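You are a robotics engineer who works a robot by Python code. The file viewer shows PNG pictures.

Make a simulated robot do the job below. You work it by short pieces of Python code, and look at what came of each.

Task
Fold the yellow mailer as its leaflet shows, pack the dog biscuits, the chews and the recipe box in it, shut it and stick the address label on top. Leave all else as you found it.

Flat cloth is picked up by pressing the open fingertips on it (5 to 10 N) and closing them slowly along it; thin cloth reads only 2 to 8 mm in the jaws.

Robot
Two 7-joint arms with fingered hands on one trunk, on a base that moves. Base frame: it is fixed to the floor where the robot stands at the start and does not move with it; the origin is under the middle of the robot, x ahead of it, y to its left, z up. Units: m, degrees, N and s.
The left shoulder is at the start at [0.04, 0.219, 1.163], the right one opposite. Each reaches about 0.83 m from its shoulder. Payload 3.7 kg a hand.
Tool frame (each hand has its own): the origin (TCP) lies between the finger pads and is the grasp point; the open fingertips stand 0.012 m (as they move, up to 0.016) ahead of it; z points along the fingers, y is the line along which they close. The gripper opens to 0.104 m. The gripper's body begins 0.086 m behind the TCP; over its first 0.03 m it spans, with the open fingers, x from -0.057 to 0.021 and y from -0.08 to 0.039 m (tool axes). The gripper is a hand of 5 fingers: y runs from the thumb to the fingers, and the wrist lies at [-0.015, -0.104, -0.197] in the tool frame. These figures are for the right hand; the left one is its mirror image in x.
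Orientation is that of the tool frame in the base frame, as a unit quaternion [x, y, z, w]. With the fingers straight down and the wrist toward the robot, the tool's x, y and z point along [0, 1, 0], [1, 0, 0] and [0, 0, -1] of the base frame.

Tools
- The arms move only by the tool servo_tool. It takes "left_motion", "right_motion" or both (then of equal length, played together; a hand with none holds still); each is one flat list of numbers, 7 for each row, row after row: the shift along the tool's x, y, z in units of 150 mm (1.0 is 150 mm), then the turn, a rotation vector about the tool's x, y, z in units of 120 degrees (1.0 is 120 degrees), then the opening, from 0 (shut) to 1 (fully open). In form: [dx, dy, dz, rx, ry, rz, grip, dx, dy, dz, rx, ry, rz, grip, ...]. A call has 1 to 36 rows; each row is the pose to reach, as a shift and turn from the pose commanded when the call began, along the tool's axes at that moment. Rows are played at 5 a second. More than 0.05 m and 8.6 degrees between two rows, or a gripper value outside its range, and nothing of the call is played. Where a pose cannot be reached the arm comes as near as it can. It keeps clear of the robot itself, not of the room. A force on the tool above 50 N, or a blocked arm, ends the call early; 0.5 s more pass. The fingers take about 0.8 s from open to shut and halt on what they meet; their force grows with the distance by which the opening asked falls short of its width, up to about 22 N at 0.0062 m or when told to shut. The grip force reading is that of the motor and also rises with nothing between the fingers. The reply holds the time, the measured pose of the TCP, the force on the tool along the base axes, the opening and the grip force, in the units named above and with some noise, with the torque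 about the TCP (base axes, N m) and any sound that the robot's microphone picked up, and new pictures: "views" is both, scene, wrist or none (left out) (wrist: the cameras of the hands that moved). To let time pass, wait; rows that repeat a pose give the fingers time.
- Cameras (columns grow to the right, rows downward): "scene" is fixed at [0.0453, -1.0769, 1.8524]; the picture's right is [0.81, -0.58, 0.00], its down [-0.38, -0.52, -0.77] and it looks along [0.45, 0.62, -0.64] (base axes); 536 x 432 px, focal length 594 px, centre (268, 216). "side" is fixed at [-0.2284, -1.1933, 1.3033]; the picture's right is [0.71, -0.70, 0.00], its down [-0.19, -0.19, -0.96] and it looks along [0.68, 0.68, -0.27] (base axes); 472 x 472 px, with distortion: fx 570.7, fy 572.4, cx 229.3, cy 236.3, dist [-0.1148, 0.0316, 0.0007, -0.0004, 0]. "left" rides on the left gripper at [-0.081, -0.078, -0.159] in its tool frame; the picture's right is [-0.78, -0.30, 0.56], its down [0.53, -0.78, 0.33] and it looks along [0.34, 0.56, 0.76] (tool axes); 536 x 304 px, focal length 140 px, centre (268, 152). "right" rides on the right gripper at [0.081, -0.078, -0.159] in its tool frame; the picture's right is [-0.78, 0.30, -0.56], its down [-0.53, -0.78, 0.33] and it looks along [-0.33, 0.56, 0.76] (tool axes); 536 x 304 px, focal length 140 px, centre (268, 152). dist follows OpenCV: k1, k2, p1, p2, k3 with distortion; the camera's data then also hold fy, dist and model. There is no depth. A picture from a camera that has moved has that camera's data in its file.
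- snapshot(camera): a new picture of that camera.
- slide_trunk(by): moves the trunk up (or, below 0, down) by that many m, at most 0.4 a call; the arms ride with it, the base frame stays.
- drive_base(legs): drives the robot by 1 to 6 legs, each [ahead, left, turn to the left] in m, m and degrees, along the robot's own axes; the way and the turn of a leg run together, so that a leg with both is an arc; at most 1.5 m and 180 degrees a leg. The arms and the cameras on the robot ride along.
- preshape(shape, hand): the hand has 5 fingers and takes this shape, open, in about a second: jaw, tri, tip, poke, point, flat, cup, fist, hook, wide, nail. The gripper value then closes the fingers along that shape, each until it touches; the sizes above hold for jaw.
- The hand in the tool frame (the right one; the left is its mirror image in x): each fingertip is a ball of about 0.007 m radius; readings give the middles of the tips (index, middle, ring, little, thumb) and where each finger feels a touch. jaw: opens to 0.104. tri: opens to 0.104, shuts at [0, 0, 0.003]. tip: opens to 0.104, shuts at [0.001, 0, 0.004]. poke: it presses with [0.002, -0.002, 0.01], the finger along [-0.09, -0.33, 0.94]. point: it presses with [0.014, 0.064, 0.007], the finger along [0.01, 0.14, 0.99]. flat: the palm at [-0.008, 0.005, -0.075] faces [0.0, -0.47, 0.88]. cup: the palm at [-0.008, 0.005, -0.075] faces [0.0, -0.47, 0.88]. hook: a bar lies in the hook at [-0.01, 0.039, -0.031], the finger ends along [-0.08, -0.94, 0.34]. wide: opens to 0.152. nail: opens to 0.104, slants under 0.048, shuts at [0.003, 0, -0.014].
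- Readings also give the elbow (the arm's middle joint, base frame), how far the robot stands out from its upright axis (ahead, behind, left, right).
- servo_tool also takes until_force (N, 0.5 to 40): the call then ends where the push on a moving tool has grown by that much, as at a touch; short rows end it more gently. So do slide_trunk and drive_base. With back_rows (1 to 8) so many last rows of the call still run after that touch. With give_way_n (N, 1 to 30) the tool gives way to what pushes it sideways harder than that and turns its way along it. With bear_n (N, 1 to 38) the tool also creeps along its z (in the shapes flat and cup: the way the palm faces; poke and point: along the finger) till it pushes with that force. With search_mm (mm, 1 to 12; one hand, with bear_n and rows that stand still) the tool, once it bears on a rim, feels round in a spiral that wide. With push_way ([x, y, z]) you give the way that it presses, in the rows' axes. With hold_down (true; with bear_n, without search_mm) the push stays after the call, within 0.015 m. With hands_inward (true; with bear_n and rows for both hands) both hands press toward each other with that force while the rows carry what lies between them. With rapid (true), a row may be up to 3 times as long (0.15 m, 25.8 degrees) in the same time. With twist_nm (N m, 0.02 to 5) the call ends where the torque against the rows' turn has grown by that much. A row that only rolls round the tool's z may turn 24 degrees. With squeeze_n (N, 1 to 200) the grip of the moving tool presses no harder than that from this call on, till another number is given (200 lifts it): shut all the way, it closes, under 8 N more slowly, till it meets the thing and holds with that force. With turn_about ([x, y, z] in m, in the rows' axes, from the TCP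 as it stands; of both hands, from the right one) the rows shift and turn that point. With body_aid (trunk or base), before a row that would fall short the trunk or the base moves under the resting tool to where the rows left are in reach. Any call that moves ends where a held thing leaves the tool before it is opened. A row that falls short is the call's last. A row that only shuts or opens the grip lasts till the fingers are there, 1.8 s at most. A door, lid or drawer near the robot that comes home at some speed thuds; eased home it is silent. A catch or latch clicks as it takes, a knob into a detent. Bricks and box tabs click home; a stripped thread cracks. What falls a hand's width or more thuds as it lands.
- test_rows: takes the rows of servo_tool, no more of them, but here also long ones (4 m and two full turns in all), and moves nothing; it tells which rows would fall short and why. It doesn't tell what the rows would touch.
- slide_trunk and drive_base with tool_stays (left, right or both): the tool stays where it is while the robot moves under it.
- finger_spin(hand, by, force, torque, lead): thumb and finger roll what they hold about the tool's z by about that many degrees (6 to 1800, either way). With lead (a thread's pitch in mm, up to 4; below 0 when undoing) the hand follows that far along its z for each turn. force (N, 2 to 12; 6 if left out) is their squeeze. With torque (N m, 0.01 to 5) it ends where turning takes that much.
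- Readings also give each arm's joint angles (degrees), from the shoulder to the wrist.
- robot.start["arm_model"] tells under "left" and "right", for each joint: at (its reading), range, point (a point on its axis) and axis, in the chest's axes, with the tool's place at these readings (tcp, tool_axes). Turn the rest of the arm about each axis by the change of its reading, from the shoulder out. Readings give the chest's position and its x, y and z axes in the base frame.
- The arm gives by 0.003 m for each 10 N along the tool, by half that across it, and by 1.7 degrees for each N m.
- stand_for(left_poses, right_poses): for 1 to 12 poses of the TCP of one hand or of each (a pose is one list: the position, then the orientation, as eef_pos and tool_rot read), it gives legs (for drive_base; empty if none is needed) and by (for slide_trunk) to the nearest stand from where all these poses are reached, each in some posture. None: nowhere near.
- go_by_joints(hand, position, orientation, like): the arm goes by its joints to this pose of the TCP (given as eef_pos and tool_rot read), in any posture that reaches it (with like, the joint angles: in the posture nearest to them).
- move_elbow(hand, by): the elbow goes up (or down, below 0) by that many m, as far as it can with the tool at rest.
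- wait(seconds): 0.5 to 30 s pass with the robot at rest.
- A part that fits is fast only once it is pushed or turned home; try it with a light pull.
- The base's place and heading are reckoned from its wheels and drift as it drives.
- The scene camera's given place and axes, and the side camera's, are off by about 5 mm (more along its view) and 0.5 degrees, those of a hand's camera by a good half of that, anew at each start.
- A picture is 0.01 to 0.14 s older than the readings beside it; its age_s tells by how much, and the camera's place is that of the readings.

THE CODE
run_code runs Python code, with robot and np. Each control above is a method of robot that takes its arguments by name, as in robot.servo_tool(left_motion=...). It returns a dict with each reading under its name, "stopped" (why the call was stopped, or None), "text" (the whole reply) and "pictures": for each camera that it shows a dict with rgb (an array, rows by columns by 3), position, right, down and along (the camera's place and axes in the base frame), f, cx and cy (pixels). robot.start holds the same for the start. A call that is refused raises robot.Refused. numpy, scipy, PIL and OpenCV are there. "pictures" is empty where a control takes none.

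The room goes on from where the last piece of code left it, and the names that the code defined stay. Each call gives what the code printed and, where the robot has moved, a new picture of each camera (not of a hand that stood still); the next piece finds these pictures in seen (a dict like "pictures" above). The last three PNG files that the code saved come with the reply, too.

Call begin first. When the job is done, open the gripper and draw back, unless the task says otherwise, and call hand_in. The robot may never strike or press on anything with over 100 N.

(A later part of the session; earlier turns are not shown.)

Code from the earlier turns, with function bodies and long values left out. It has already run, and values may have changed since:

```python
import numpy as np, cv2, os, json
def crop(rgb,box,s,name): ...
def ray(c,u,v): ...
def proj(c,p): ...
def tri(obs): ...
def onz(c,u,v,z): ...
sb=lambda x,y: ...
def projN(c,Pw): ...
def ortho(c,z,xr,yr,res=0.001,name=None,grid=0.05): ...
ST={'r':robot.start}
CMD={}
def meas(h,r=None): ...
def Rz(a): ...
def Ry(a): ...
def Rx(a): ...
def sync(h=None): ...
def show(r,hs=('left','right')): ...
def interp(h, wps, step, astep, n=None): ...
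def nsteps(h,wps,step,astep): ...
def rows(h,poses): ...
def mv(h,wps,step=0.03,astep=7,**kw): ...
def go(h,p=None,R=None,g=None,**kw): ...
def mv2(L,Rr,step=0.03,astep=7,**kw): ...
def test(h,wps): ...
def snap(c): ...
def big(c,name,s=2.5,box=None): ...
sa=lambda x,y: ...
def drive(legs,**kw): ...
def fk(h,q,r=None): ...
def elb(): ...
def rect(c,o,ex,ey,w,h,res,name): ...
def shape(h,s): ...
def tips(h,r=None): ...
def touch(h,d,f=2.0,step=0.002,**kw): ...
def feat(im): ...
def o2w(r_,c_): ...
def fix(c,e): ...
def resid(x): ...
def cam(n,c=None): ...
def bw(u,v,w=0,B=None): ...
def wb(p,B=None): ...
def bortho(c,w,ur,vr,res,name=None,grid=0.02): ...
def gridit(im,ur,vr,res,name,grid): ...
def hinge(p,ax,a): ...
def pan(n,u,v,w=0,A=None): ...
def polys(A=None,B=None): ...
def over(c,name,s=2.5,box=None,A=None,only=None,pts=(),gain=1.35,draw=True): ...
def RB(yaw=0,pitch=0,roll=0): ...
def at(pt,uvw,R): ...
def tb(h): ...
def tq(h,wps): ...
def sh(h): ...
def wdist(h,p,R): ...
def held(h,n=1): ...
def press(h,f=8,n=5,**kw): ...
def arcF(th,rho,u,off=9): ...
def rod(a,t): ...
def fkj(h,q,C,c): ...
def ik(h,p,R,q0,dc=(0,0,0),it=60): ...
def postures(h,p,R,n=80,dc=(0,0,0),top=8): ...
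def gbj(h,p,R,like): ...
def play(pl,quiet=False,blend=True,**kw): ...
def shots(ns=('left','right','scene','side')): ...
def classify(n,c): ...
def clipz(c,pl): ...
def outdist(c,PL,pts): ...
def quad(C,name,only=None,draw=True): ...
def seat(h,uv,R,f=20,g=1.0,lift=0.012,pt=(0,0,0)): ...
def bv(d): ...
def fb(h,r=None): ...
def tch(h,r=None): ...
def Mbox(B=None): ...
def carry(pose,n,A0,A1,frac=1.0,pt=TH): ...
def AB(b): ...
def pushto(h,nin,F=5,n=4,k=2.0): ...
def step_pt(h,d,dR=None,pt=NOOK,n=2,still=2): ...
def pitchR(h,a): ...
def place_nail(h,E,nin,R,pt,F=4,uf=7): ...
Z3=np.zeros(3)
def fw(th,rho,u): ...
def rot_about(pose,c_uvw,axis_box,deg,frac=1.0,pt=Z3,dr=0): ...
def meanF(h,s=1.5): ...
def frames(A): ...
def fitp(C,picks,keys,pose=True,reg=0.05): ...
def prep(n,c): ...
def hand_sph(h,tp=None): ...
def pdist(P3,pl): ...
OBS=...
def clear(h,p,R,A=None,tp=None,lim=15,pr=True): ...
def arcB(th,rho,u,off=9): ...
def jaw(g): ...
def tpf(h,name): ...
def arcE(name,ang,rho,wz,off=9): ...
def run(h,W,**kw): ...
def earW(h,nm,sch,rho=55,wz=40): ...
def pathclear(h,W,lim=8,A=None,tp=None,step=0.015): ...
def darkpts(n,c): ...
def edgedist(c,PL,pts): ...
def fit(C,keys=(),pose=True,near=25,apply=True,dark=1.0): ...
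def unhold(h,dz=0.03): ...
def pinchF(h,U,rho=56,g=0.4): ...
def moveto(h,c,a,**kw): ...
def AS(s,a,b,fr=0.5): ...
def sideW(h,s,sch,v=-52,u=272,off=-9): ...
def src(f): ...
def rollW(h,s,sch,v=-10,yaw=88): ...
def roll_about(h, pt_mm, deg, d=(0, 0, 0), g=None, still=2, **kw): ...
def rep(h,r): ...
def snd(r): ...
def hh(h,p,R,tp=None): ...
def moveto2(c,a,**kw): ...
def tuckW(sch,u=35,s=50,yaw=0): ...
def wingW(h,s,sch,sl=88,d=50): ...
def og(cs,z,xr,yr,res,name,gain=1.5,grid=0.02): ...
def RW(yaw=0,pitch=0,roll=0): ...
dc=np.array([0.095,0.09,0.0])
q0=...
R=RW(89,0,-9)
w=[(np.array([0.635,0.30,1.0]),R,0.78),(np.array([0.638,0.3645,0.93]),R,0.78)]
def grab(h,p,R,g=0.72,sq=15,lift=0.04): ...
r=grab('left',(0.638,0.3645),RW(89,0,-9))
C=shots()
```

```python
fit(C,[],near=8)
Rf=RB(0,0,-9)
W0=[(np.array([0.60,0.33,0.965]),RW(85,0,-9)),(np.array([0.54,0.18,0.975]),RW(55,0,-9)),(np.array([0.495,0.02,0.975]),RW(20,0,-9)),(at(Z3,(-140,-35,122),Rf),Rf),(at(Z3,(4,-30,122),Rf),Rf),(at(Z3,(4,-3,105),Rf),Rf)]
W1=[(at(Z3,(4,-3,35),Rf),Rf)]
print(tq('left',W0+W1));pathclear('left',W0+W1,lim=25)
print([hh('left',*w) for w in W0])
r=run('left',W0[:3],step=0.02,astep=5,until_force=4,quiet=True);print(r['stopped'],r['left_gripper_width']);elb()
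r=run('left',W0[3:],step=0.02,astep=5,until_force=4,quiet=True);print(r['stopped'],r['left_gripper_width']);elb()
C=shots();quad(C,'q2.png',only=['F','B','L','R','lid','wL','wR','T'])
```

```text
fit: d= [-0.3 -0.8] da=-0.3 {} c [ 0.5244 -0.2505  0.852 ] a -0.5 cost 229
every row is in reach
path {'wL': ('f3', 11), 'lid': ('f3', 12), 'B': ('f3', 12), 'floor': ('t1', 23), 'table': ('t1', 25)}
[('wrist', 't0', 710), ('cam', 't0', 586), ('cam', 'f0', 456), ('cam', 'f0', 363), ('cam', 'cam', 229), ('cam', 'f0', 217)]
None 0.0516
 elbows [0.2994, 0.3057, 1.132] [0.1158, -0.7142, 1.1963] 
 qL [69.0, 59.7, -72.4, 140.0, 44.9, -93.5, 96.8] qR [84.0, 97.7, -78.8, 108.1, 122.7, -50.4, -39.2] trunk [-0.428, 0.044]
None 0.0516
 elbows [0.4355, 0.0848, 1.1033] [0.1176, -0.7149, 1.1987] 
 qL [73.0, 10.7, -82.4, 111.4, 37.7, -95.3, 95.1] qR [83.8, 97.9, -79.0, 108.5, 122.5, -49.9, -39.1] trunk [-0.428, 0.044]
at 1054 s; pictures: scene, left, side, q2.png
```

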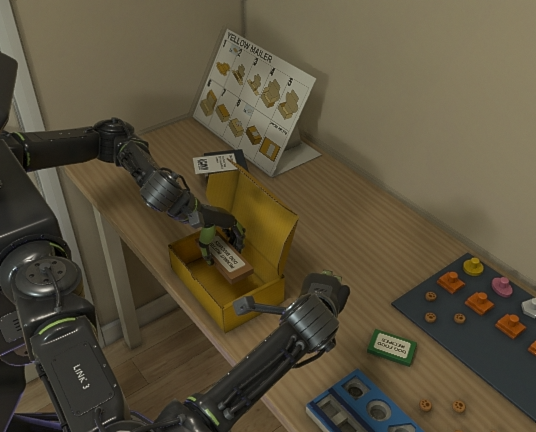

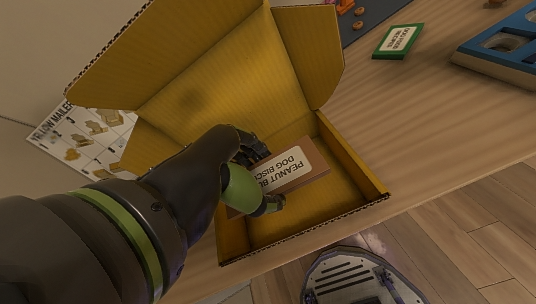

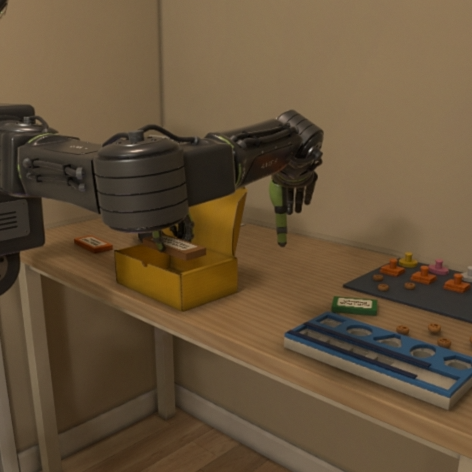

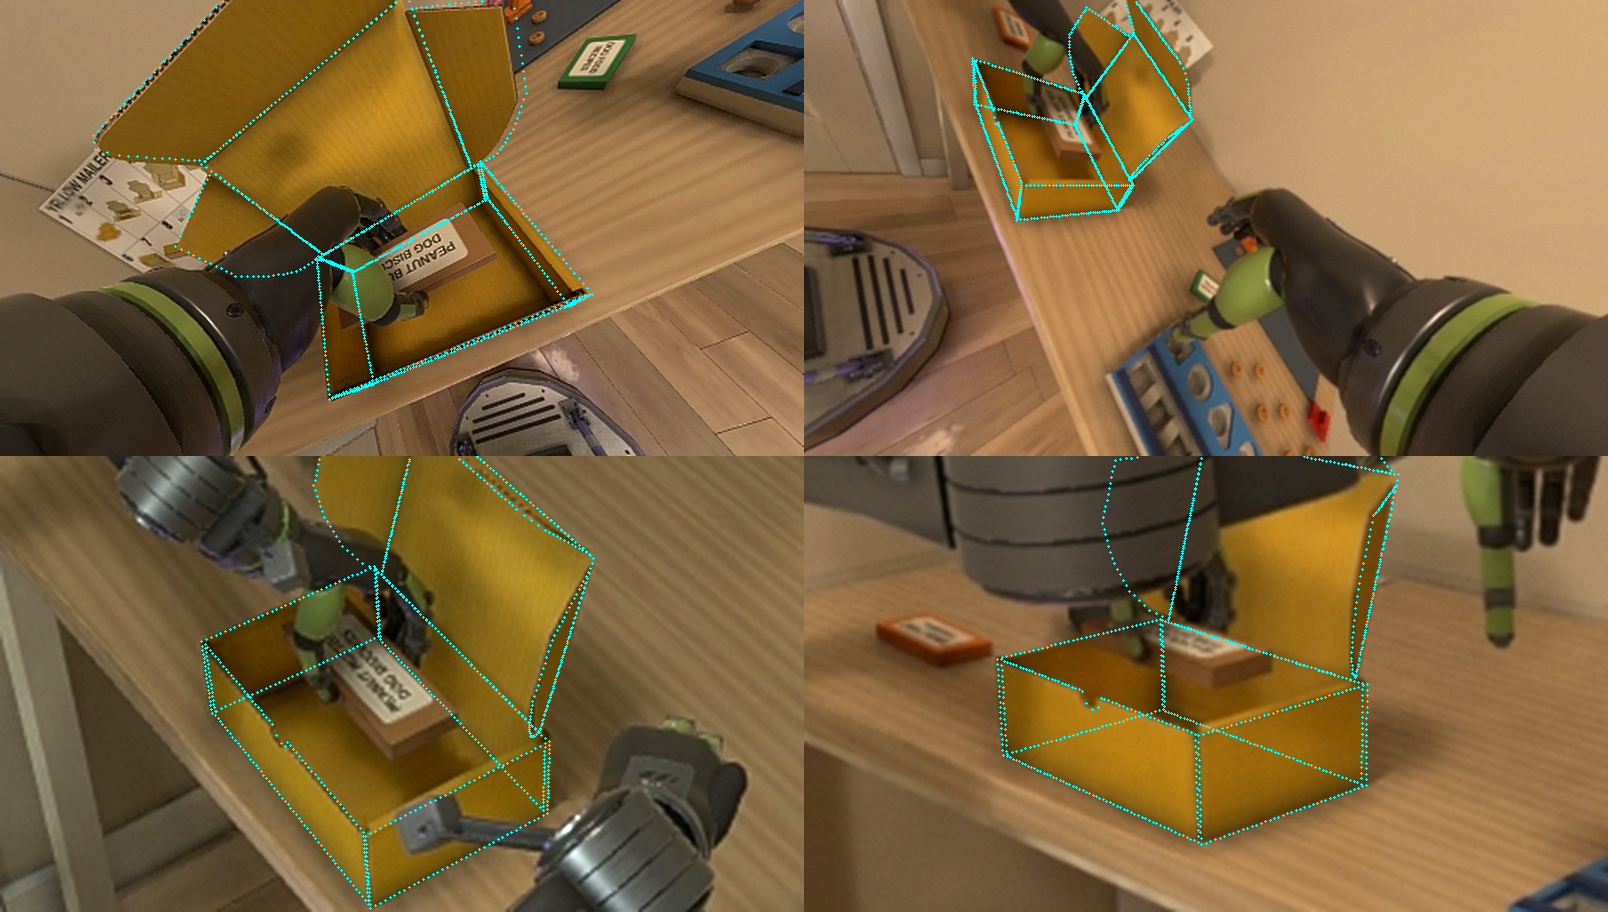

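```python
def place(h,uv,R,w0,g=0.66,up=118):
    r=run(h,[(at(Z3,(*uv,w0+12),R),R)],step=0.012,until_force=3,quiet=True);print(r['stopped'])
    if not r['stopped']:
        r=touch(h,(0,0,-0.02),f=2.5,step=0.002,views='none',quiet=True)
    print(np.round(wb(meas(h)[0])*1000,1),tch(h),snd(r))
    sync(h)
    r=mv(h,[(None,None,0.55),(None,None,g),(None,None,g)],views='none',quiet=True,squeeze_n=200,blend=False);print(r[h+'_gripper_width'],tch(h),snd(r))
    r=run(h,[(at(Z3,(uv[0],uv[1],90),R),R),(at(Z3,(uv[0],uv[1]-22,up),R),R)],step=0.012,until_force=3,quiet=True);print(r['stopped'],snd(r))
place('left',(4,-2),Rf,15)
C=shots();quad(C,'q.png',draw=False)
a=bortho(C['left'],0.019,(-0.14,0.14),(-0.1,0.1),0.0004,'a.png')
```

```text
None
t=1059.3 stop=stopped in row 8 (left hand): the force on the tool changed by as much as was asked; the commanded pose now lies on the row's line, as far along as the tool got
 l p=[ 0.5211 -0.2565  0.8674] dp=[0. 0. 0.] dA=0.0 F=[-0.3, 0.6, 0.6] T=[-0.03, 0.01, 0.02] w=0.0516 gf=14.7
  | left_touch: [[-0.0058, 0.0299, 0.0043], [0.0106, 0.0286, 0.004], [0.0273, 0.0286, 0.0001], -, [0.0003, -0.0287, 0.0024]]
  | left joints allow a turn about the tool's z of: [70.0, -100.0]
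  | stopped in row 8 (left hand): the force on the tool changed by as much as was asked; the commanded pose now lies on the row's line, as far along as the tool got
[ 6.  -3.2 15.4]  [[-0.0058, 0.0299, 0.0043], [0.0106, 0.0286, 0.004], [0.0273, 0.0286, 0.0001], -, [0.0003, -0.0287, 0.0024]] ["stopped in row 8 (left hand): the force on the tool changed by as much as was asked; the commanded pose now lies on the row's line, as far along as the tool got"]
0.0691 - []
None []
at 1066 s; pictures: scene, left, side, q.png, a.png
```

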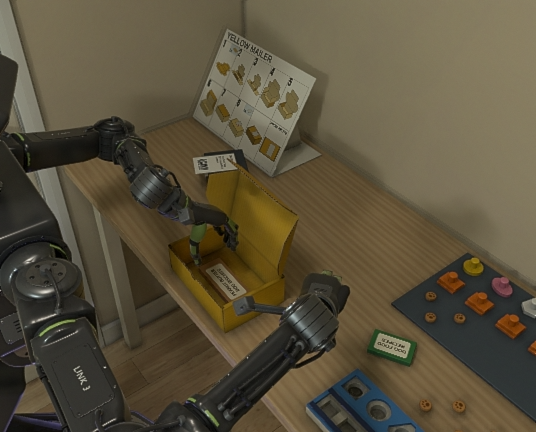

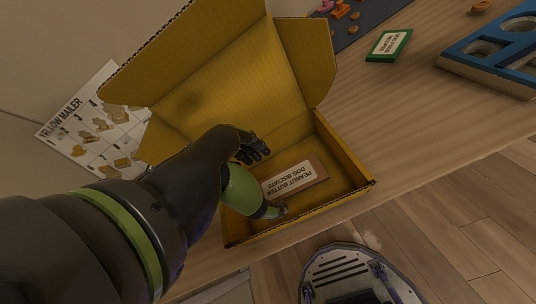

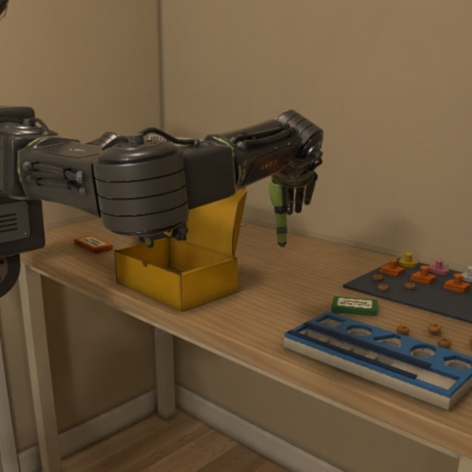

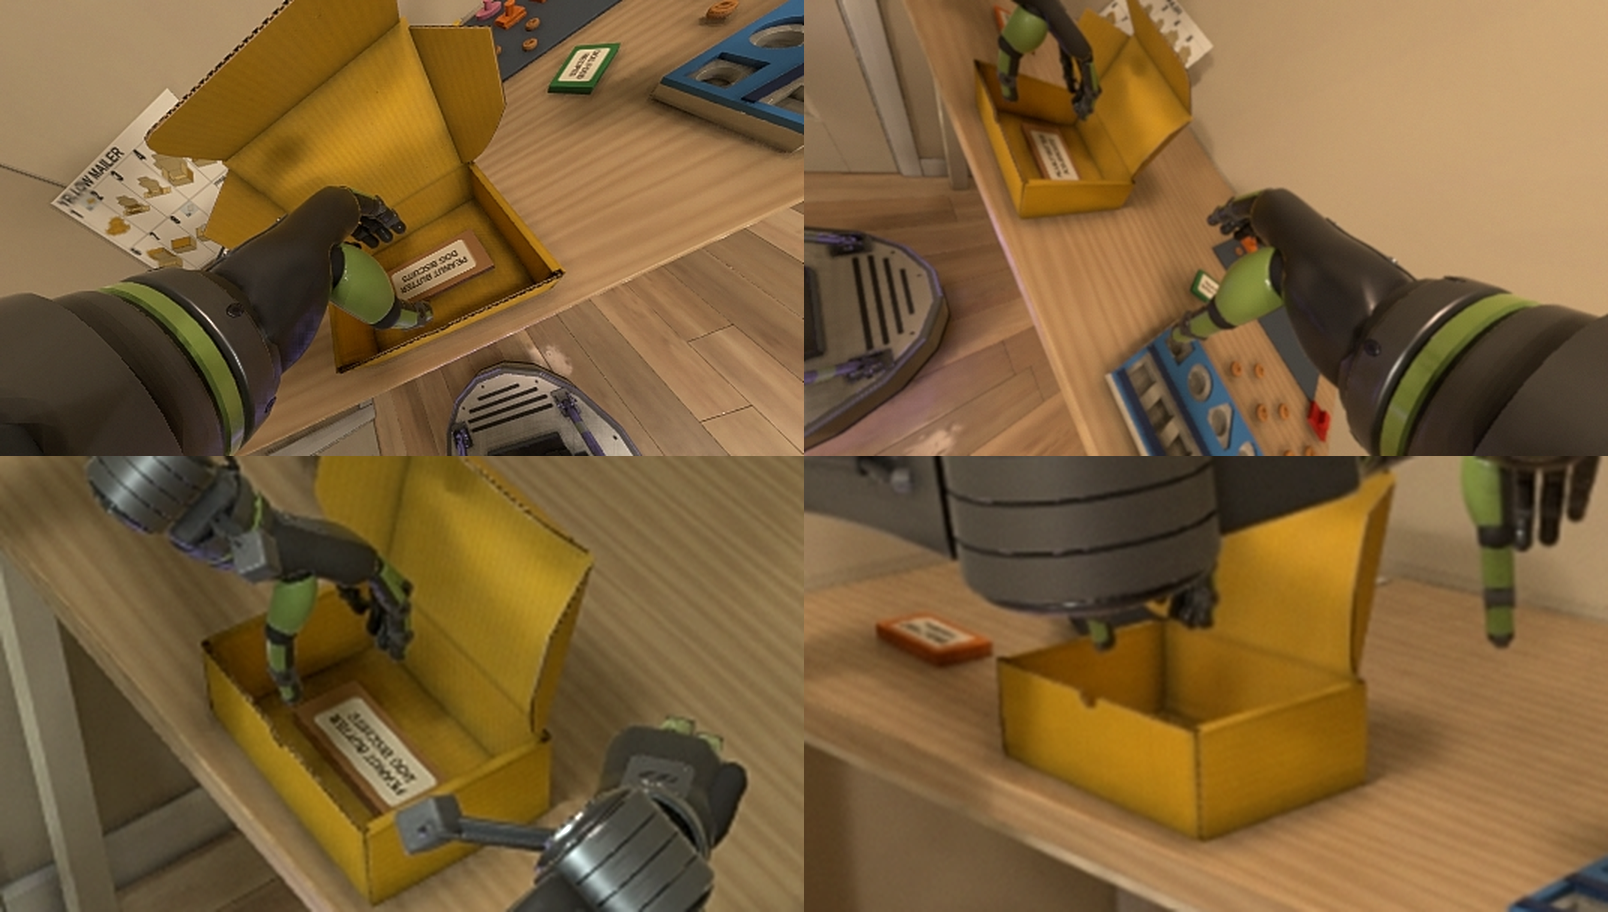

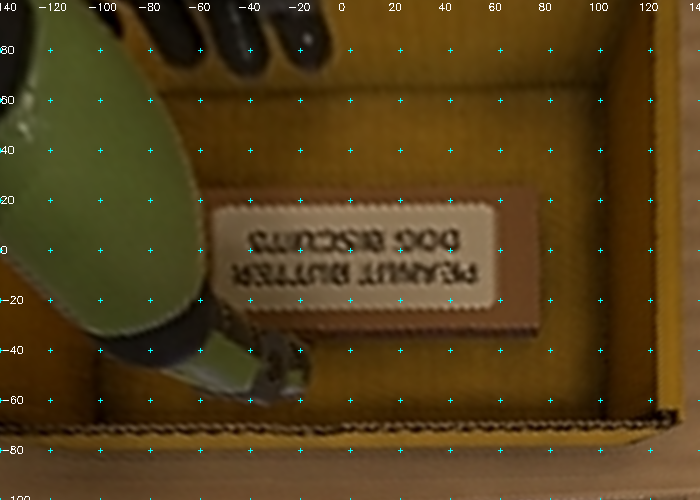

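```python
R=RW(-4,0,-5)
W0=[(at(Z3,(-150,-38,125),Rf),Rf,0.66),(np.array([0.52,0.08,0.975]),R,0.72),(np.array([0.567,0.167,0.93]),R,0.72)]
print(tq('left',W0));pathclear('left',W0,tp=tpf('left',0.72),lim=25)
r=run('left',W0[:2],step=0.02,astep=5,until_force=4,quiet=True);print(r['stopped']);elb()
r=run('left',W0[2:],step=0.02,astep=5,until_force=4,quiet=True);print(r['stopped']);elb()
c=cam('left');Cl5=c;og([c],0.867,(0.50,0.70),(0.06,0.28),0.0004,'a.png',grid=0.02)
```

```text
every row is in reach
path {'wL': ('f3', 7), 'label': ('f0', 17)}
None
 elbows [0.2281, 0.3431, 1.1629] [0.114, -0.7149, 1.1961] 
 qL [69.4, 75.2, -71.7, 130.0, 58.0, -65.7, 56.9] qR [83.9, 97.8, -78.9, 108.1, 122.7, -50.3, -39.3] trunk [-0.428, 0.043]
None
 elbows [0.207, 0.3477, 1.1601] [0.114, -0.7149, 1.1961] 
 qL [63.8, 78.4, -73.3, 111.9, 64.5, -49.6, 37.7] qR [83.9, 97.8, -78.9, 108.1, 122.7, -50.3, -39.3] trunk [-0.428, 0.043]
at 1085 s; pictures: scene, left, side, a.png
```

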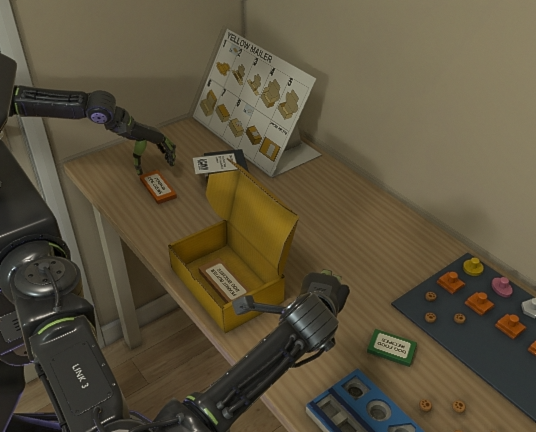

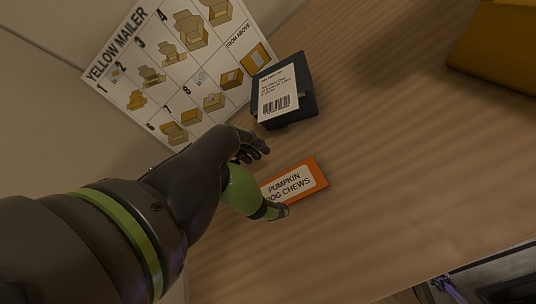

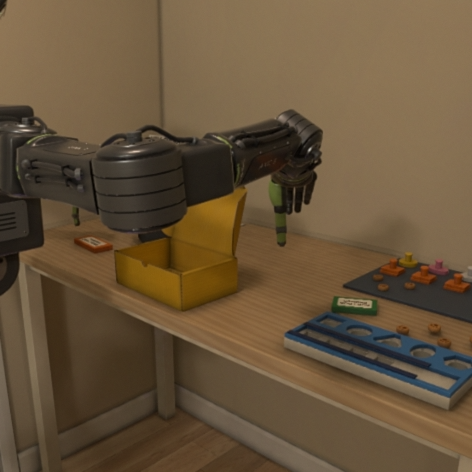

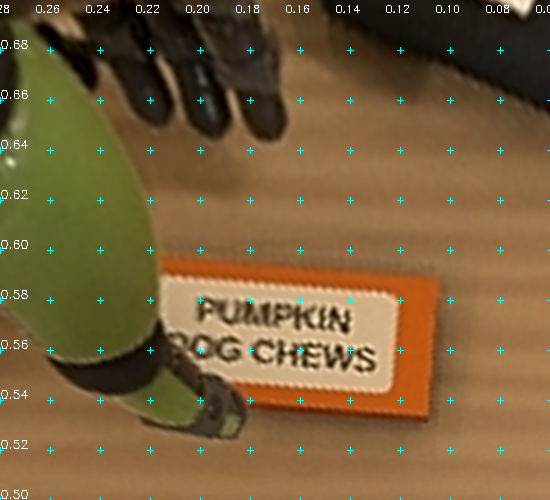

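```python
r=grab('left',(0.566,0.167),RW(-4,0,-5));elb()
C=shots();big(C['scene'],'a.png',6,(110,110,240,220))
```

```text
None
t=1090.0 stop=stopped in row 13 (left hand): the force on the tool changed by as much as was asked; the commanded pose now lies on the row's line, as far along as the tool got
 l p=[0.5669 0.1672 0.8625] dp=[0. 0. 0.] dA=0.0 F=[-0.2, 0.6, 1.6] T=[0.01, -0.08, 0.0] w=0.0750 gf=0.1
  | left_touch: [-, [0.0146, 0.045, 0.0119], -, -, -]
  | left joints allow a turn about the tool's z of: [180.0, -150.0]
  | stopped in row 13 (left hand): the force on the tool changed by as much as was asked; the commanded pose now lies on the row's line, as far along as the tool got
[[0.6106 0.1578 0.8594]
 [0.6114 0.1741 0.8571]
 [0.6129 0.1908 0.8599]
 [0.6128 0.2075 0.8722]
 [0.5214 0.1701 0.8592]]  [-, [0.0146, 0.045, 0.0119], -, -, -]
F0 [0.15 0.35 0.28]
w 0.0483 15.0 [0.2, -0.2, -0.1]  [[-0.0061, 0.0285, 0.0041], [0.0103, 0.0268, 0.004], [0.0276, 0.0263, -0.0012], -, [-0.0011, -0.0266, 0.0028]]
w 0.0483 15.0 F [-0.1, -0.5, -1.4] [0.01, 0.02, 0.01]  [[-0.0059, 0.0276, 0.0037], [0.0108, 0.0282, 0.0041], [0.0269, 0.0267, 0.0003], -, [0.0009, -0.0286, 0.0036]] []
 elbows [0.211, 0.3482, 1.1577] [0.1168, -0.7136, 1.1923] 
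 qL [64.5, 77.9, -78.1, 111.0, 61.6, -45.9, 39.7] qR [84.1, 97.7, -78.6, 108.0, 122.7, -50.6, -39.0] trunk [-0.426, 0.046]
at 1096 s; pictures: scene, left, side, a.png
```

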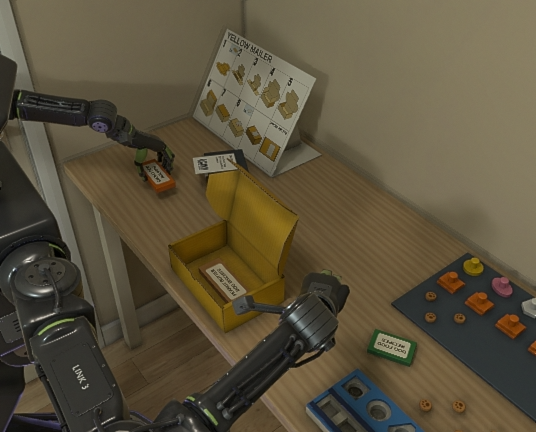

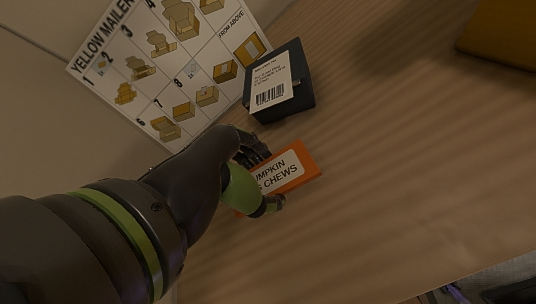

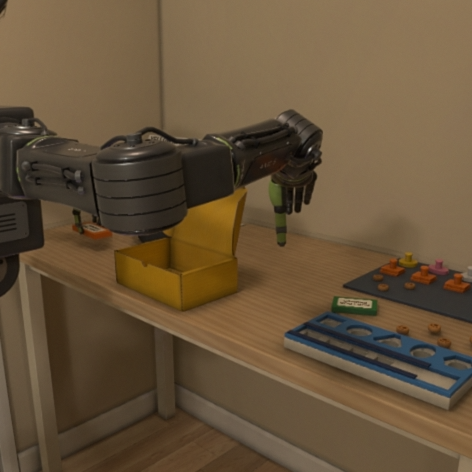

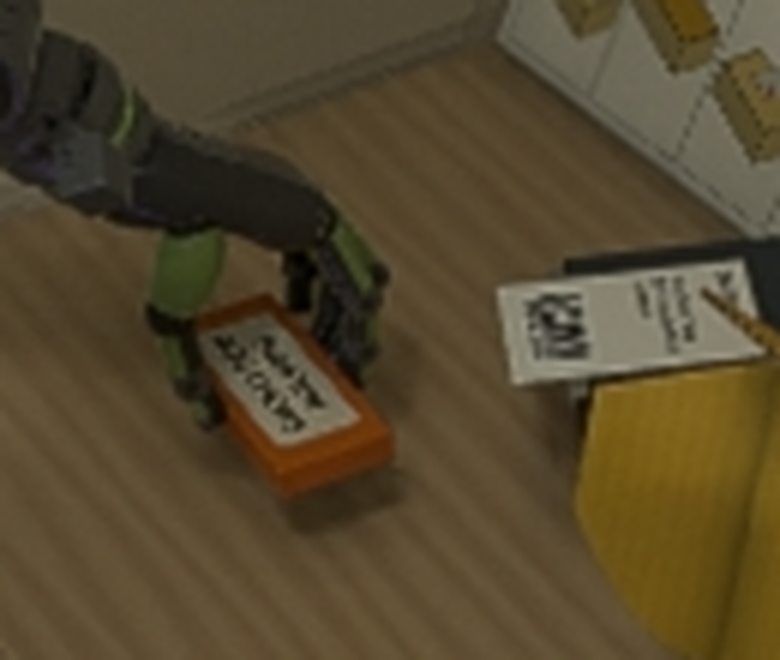

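```python
Rf=RB(0,0,-5)
W0=[(np.array([0.545,0.15,0.965]),RW(-4,0,-5)),(np.array([0.495,0.02,0.975]),Rf),(at(Z3,(-140,-40,122),Rf),Rf),(at(Z3,(4,-32,122),Rf),Rf),(at(Z3,(4,-3,100),Rf),Rf)]
print(tq('left',W0));pathclear('left',W0,lim=25)
r=run('left',W0[:2],step=0.02,astep=5,until_force=4,quiet=True);print(r['stopped'],r['left_gripper_width']);elb()
r=run('left',W0[2:],step=0.02,astep=5,until_force=4,quiet=True);print(r['stopped'],r['left_gripper_width']);elb()
if not r['stopped']:place('left',(3,-3),Rf,33,g=0.64)
C=shots();quad(C,'q.png',draw=False)
a=bortho(C['left'],0.036,(-0.14,0.14),(-0.1,0.1),0.0004,'a.png')
```

```text
every row is in reach
path {'wL': ('f3', 19)}
None 0.0482
 elbows [0.2747, 0.3213, 1.1483] [0.1174, -0.7134, 1.1928] 
 qL [72.6, 65.6, -74.7, 138.2, 51.1, -78.7, 74.3] qR [84.8, 97.7, -79.2, 108.0, 122.5, -50.7, -38.9] trunk [-0.426, 0.046]
None 0.0482
 elbows [0.4423, 0.0718, 1.1263] [0.1174, -0.7134, 1.1928] 
 qL [78.2, 9.0, -86.4, 109.9, 41.9, -95.8, 97.1] qR [84.8, 97.8, -79.0, 108.4, 122.3, -50.7, -38.5] trunk [-0.426, 0.046]
None
t=1122.9 stop=stopped in row 10 (left hand): the force on the tool changed by as much as was asked; the commanded pose now lies on the row's line, as far along as the tool got
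 l p=[ 0.5204 -0.255   0.8834] dp=[0. 0. 0.] dA=0.0 F=[0.7, -0.5, 1.6] T=[0.04, -0.04, -0.03] w=0.0482 gf=14.8
  | left_touch: [[-0.0063, 0.0286, 0.0034], [0.011, 0.0281, 0.0039], [0.0267, 0.0267, -0.0003], -, [-0.0004, -0.0273, 0.0036]]
  | left joints allow a turn about the tool's z of: [70.0, -90.0]
  | stopped in row 10 (left hand): the force on the tool changed by as much as was asked; the commanded pose now lies on the row's line, as far along as the tool got
[ 4.5 -3.9 31.4]  [[-0.0063, 0.0286, 0.0034], [0.011, 0.0281, 0.0039], [0.0267, 0.0267, -0.0003], -, [-0.0004, -0.0273, 0.0036]] ["stopped in row 10 (left hand): the force on the tool changed by as much as was asked; the commanded pose now lies on the row's line, as far along as the tool got"]
0.0664 - []
None []
at 1128 s; pictures: scene, left, side, q.png, a.png
```

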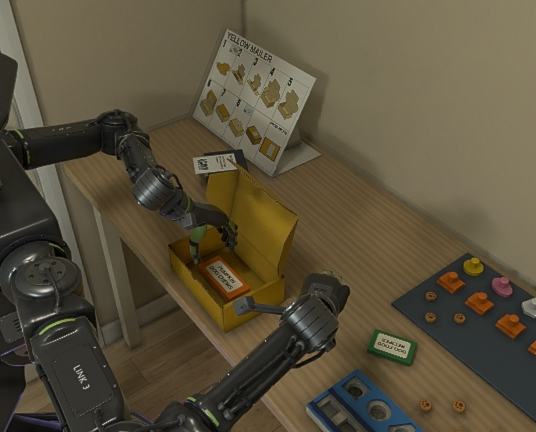

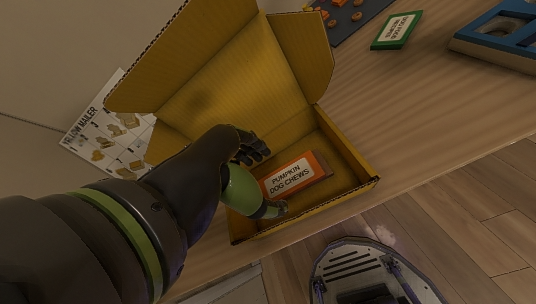

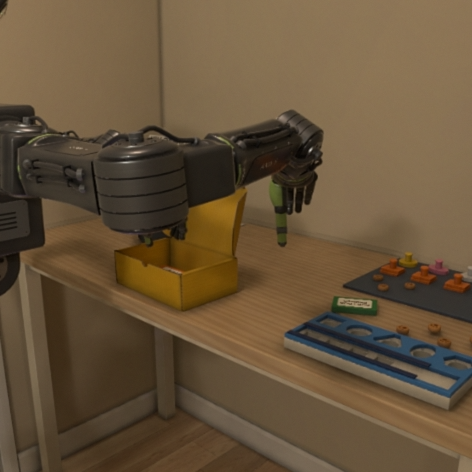

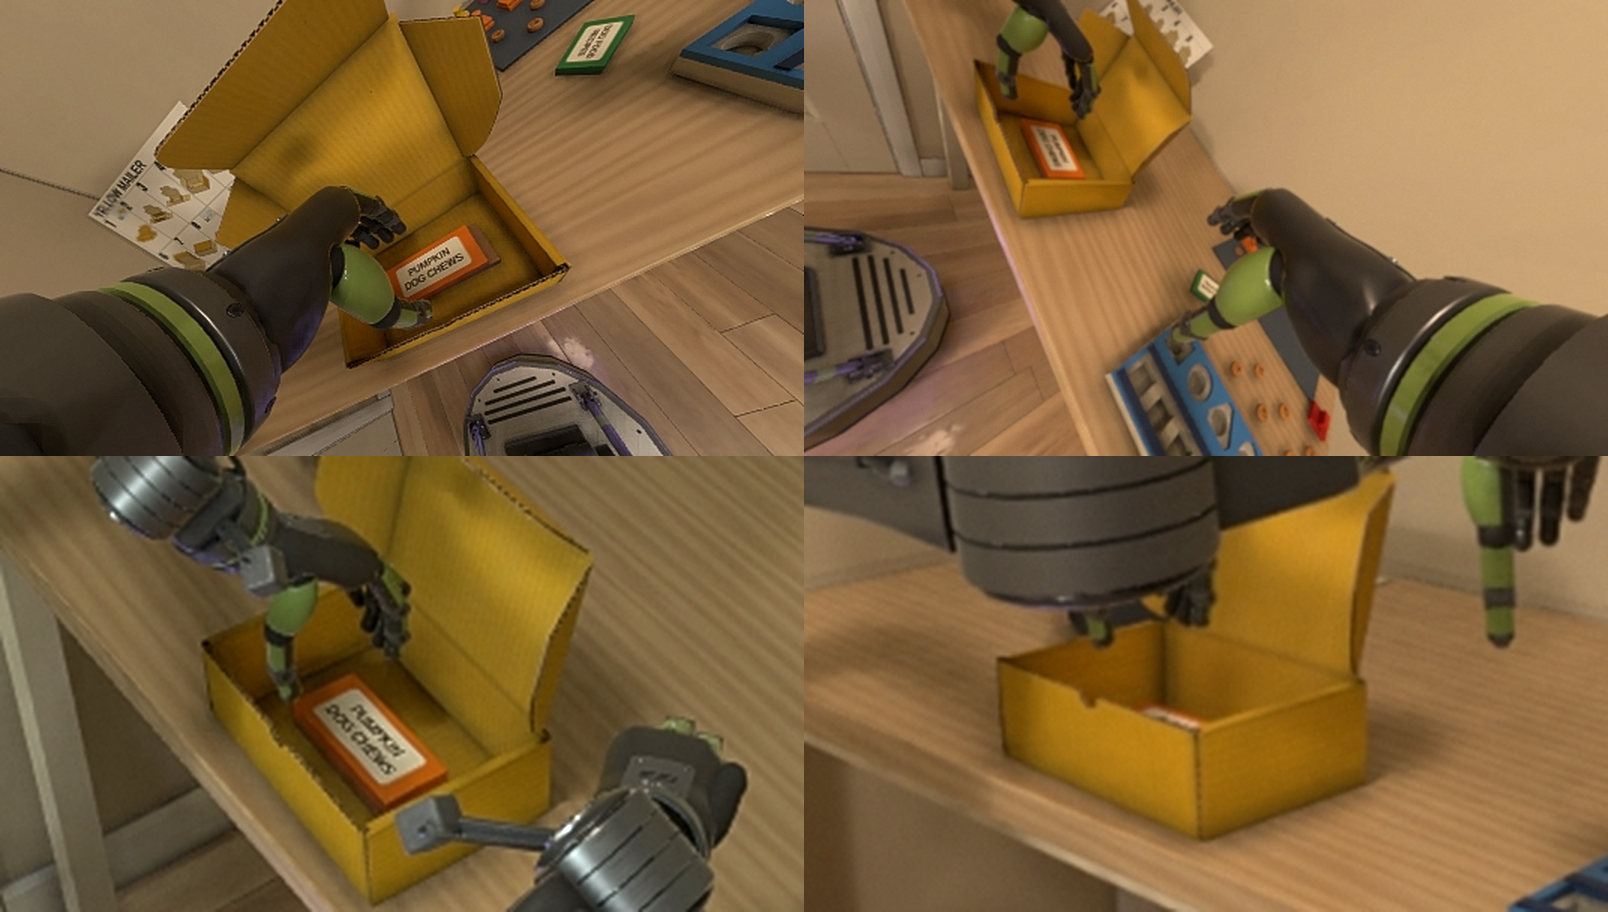

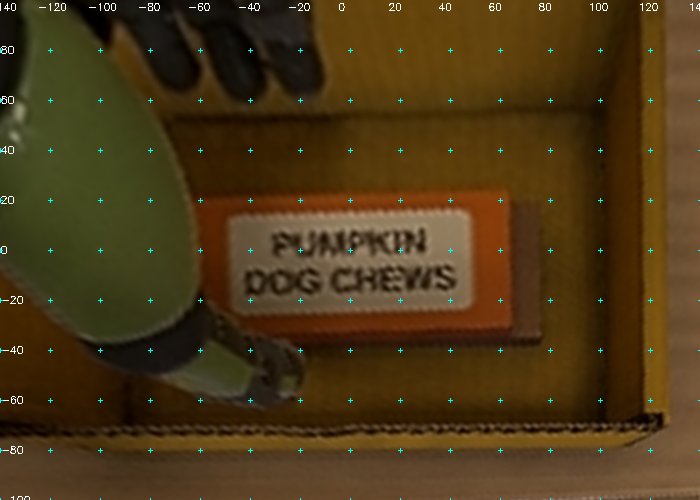

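```python
OBS.pop('chews');OBS['stack']=((0.492,0.55),(-0.327,-0.177),0.888)
R=RW(-20,10)
W0=[(at(Z3,(-120,-45,130),Rf),Rf,0.64),(np.array([0.47,0.04,1.02]),R,0.6)]
pathclear('left',W0,lim=25)
r=run('left',W0,step=0.025,astep=6,until_force=4,quiet=True);print(r['stopped'])
drive([[0.0,-0.08,0]])
R=RW(31,0,4)
W0=[(np.array([0.68,-0.61,1.0]),R,0.72),(np.array([0.706,-0.603,0.925]),R,0.72)]
print(tq('right',W0+[(np.array([0.706,-0.603,0.86]),R)]));clear('right',np.array([0.706,-0.603,0.863]),R,tp=tpf('right',0.72),lim=40)
r=run('right',W0,step=0.02,astep=5,until_force=4,quiet=True);print(r['stopped']);elb()
c=cam('right');og([c],0.864,(0.60,0.80),(-0.70,-0.50),0.0004,'a.png',grid=0.02)
```

```text
path {'wL': ('f3', 19)}
NOT RUN left hand would fall short: row 2 (row 2: joint 4 at its end (1 is at the shoulder); short by 0.084 m and 11.0 degrees; the last pose is in reach with the trunk moved by -0.05 m; with body_aid the robot looks for a place from which the rows are in reach)
Traceback (most recent call last):
  File "code142", line 5, in <module>
    r=run('left',W0,step=0.025,astep=6,until_force=4,quiet=True);print(r['stopped'])
  File "code67", line 4, in run
    if 'every' not in t_: print('NOT RUN',t_);raise RuntimeError('reach')
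                                              ^^^^^^^^^^^^^^^^^^^^^^^^^^^
RuntimeError: reach
at 1128 s; pictures: scene, side
```

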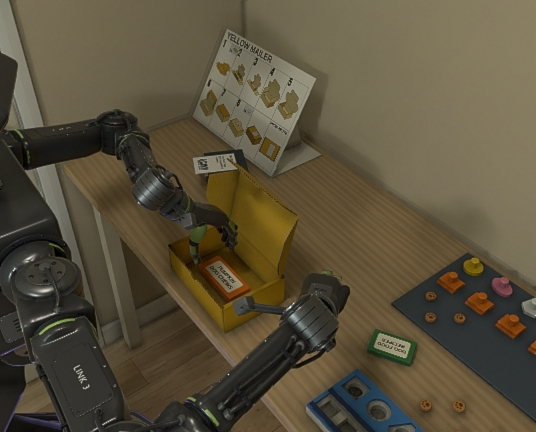

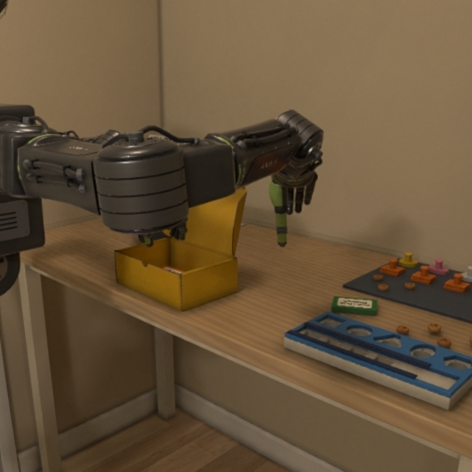

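```python
R=RW(-35,0)
W0=[(at(Z3,(-120,-40,128),Rf),Rf,0.6),(np.array([0.50,-0.04,0.985]),RW(-15,0),0.55),(np.array([0.52,0.04,1.0]),R,0.5)]
pathclear('left',W0,lim=25)
r=run('left',W0,step=0.025,astep=6,until_force=4,quiet=True);print(r['stopped']);elb()
drive([[0.0,-0.08,0]])
R=RW(31,0,4)
W0=[(np.array([0.68,-0.61,1.0]),R,0.72),(np.array([0.706,-0.603,0.925]),R,0.72)]
print(tq('right',W0+[(np.array([0.706,-0.603,0.86]),R)]));clear('right',np.array([0.706,-0.603,0.863]),R,tp=tpf('right',0.72),lim=40)
r=run('right',W0,step=0.02,astep=5,until_force=4,quiet=True);print(r['stopped']);elb()
c=cam('right');og([c],0.864,(0.60,0.80),(-0.70,-0.50),0.0004,'a.png',grid=0.02)
```

```text
path {'wL': ('f3', 14)}
None
 elbows [0.2556, 0.3347, 1.1729] [0.1166, -0.7135, 1.1953] 
 qL [79.8, 71.1, -76.5, 125.1, 77.1, -60.2, 21.1] qR [84.8, 97.7, -79.2, 108.0, 122.5, -50.7, -38.9] trunk [-0.427, 0.045]
t=1143.2 stop=None
 l p=[ 0.521  -0.041   0.9994] dp=[0. 0. 0.] dA=0.0 F=[0.4, 0.4, 0.9] T=[-0.01, -0.03, -0.03] w=0.0527 gf=0.1
 r p=[ 0.514  -0.6495  1.0575] dp=[0. 0. 0.] dA=0.0 F=[-0.6, 0.0, -0.9] T=[0.01, 0.0, 0.01] w=0.0929 gf=0.2
[0.0949, -0.2617, 0.2] [0.498, 0.326, 0.58, 0.595] elbows [0.2534, 0.2529, 1.1711] [0.1133, -0.7916, 1.1963]
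every row is in reach
{'recipe': ('t0', -7), 'puzzle': ('th', 29), 'mat': ('f3', 13), 'table': ('t1', 1)}
None
 elbows [0.2521, 0.2547, 1.1734] [0.3383, -0.7171, 1.1464] 
 qL [79.5, 71.4, -76.6, 125.4, 76.8, -59.6, 21.1] qR [77.3, 53.3, -81.6, 64.7, 102.8, -52.0, -25.7] trunk [-0.426, 0.046]
at 1154 s; pictures: scene, right, left, side, a.png
```

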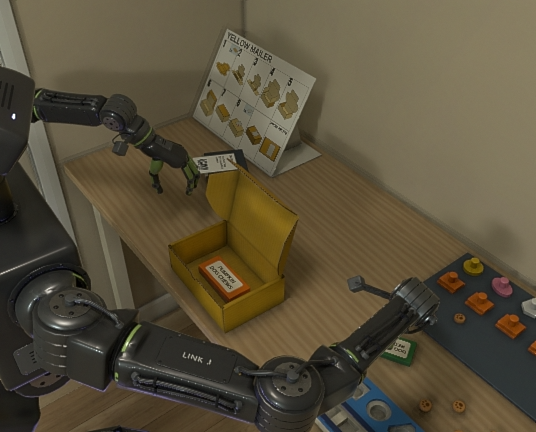

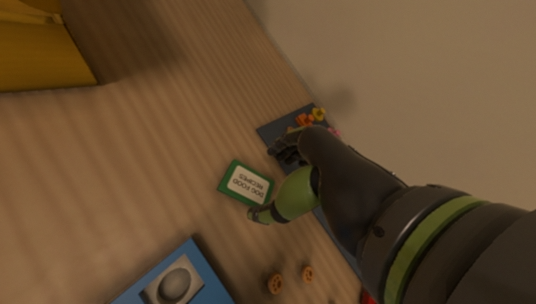

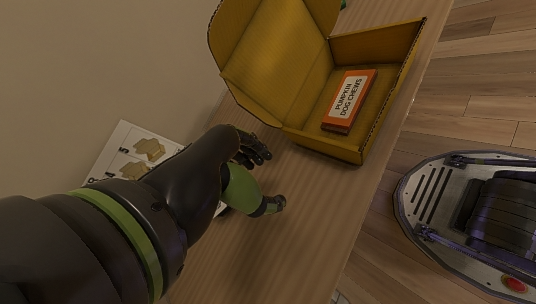

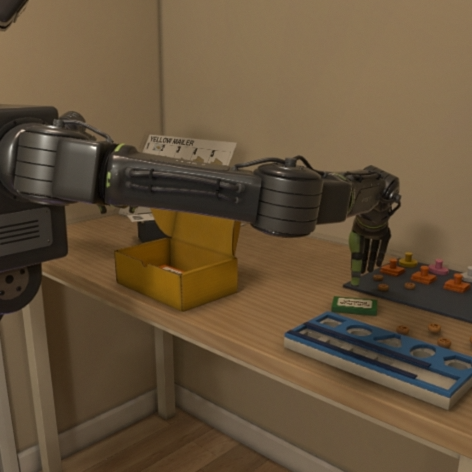

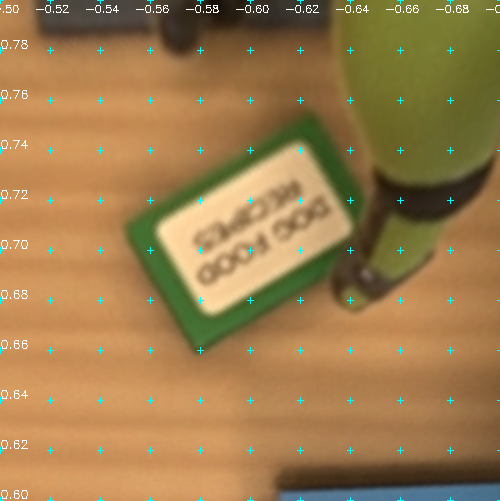

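```python
r=grab('right',(0.7055,-0.5965),RW(31,0,4),g=0.70,sq=13);elb()
C=shots();big(C['side'],'a.png',6,(290,220,420,330))
```

```text
None
t=1159.5 stop=stopped in row 13 (right hand): the force on the tool changed by as much as was asked; the commanded pose now lies on the row's line, as far along as the tool got
 r p=[ 0.7062 -0.5967  0.8628] dp=[0. 0. 0.] dA=0.0 F=[0.6, 0.3, 1.9] T=[-0.01, -0.05, 0.01] w=0.0726 gf=0.1
  | right_touch: [-, [-0.0151, 0.0441, 0.0127], -, -, -]
  | right joints allow a turn about the tool's z of: [140.0, -30.0]
  | stopped in row 13 (right hand): the force on the tool changed by as much as was asked; the commanded pose now lies on the row's line, as far along as the tool got
[[ 0.7408 -0.5686  0.8596]
 [ 0.7498 -0.5824  0.858 ]
 [ 0.7586 -0.598   0.8617]
 [ 0.7671 -0.6118  0.8741]
 [ 0.6684 -0.6186  0.86  ]]  [-, [-0.0151, 0.0441, 0.0127], -, -, -]
F0 [0.5  0.12 0.02]
w 0.0521 12.8 [0.6, -0.5, -0.1]  [[0.0054, 0.029, 0.0047], [-0.0106, 0.0292, 0.0038], [-0.028, 0.0271, 0.0011], -, [0.0007, -0.0298, 0.0035]]
w 0.052 13.3 F [-0.2, 0.7, -0.1] [0.02, 0.01, -0.02]  [[0.0066, 0.0294, 0.0032], [-0.0111, 0.0293, 0.0042], [-0.0278, 0.0285, -0.0001], -, [-0.0001, -0.0284, 0.0038]] []
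 elbows [0.25, 0.2559, 1.1735] [0.3422, -0.7148, 1.1354] 
 qL [79.5, 71.4, -76.6, 125.4, 76.8, -59.6, 21.1] qR [73.8, 52.5, -79.4, 64.3, 101.2, -50.5, -25.9] trunk [-0.428, 0.043]
at 1165 s; pictures: scene, right, side, a.png
```

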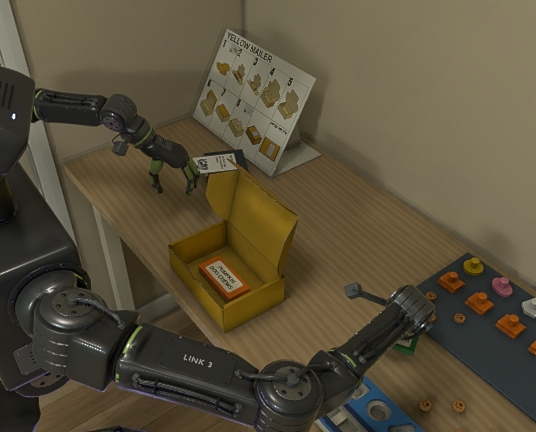

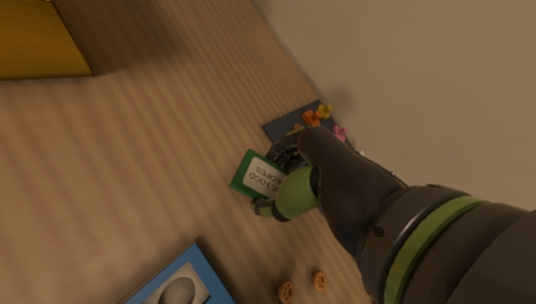

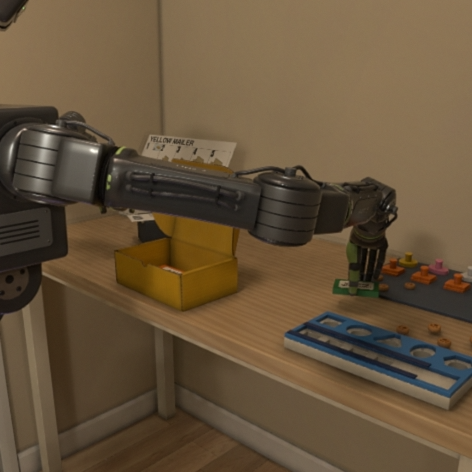

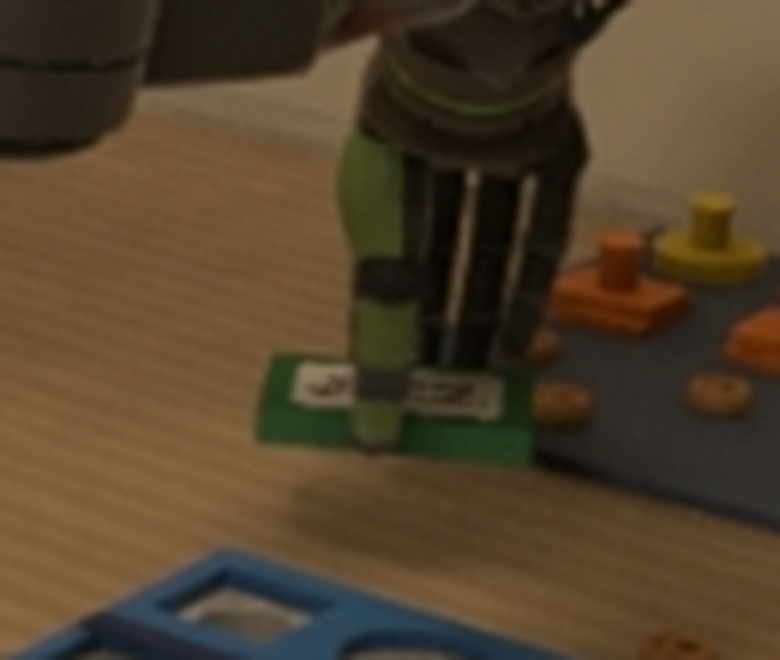

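```python
r=run('right',[(np.array([0.70,-0.56,0.985]),RW(20,0,4))],step=0.02,astep=5,until_force=4,quiet=True);print(r['stopped'])
drive([[-0.085,0.0,0]])
C=shots();fit(C,['lid','wR','wL','T'],near=8)
Rf=RB(0,0,4)
W0=[(at(Z3,(230,-30,125),RB(10,0,4)),RB(10,0,4)),(at(Z3,(130,-42,122),Rf),Rf),(at(Z3,(-5,-34,120),Rf),Rf),(at(Z3,(-5,-4,100),Rf),Rf)]
print(tq('right',W0));pathclear('right',W0,lim=25);print([hh('right',*w) for w in W0])
r=run('right',W0,step=0.02,astep=5,until_force=4,quiet=True);print(r['stopped'],r['right_gripper_width']);elb()
c=cam('right');a=bortho(c,0.036,(-0.14,0.14),(-0.1,0.1),0.0004,'a.png')
```

```text
None
t=1170.2 stop=None
 l p=[ 0.4355 -0.0393  1.0003] dp=[0. 0. 0.] dA=0.0 F=[-0.4, -0.8, 0.0] T=[0.03, 0.02, -0.01] w=0.0527 gf=0.0
 r p=[ 0.6138 -0.5618  0.985 ] dp=[0. 0. 0.] dA=0.0 F=[1.0, 0.3, 0.5] T=[-0.01, 0.02, 0.0] w=0.0520 gf=13.2
  | right_touch: [[0.0066, 0.0286, 0.0043], [-0.0113, 0.0297, 0.0043], [-0.0279, 0.0286, 0.0003], -, [-0.0002, -0.0293, 0.003]]
[0.0056, -0.2547, 0.2] [0.673, 0.323, 0.582, 0.533] elbows [0.1678, 0.2563, 1.1784] [0.2531, -0.726, 1.1745]
fit: d= [1.1 1.9] da=0.2 {'lid': -16.8, 'wR': 55.0, 'wL': 59.8, 'T': 61.8} c [ 0.5255 -0.2486  0.852 ] a -0.4 cost 385
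every row is in reach
path {'wR': ('f3', 23)}
[('cam', 'cam', 320), ('cam', 'cam', 209), ('cam', 'f0', 92), ('cam', 'f0', 79)]
None 0.0518
 elbows [0.1696, 0.2549, 1.1746] [0.3558, -0.5612, 1.1521] 
 qL [79.4, 71.4, -76.7, 125.4, 76.6, -59.5, 21.2] qR [82.2, 18.9, -88.7, 101.1, 45.8, -82.6, 86.5] trunk [-0.43, 0.041]
at 1188 s; pictures: scene, right, left, side, a.png
```

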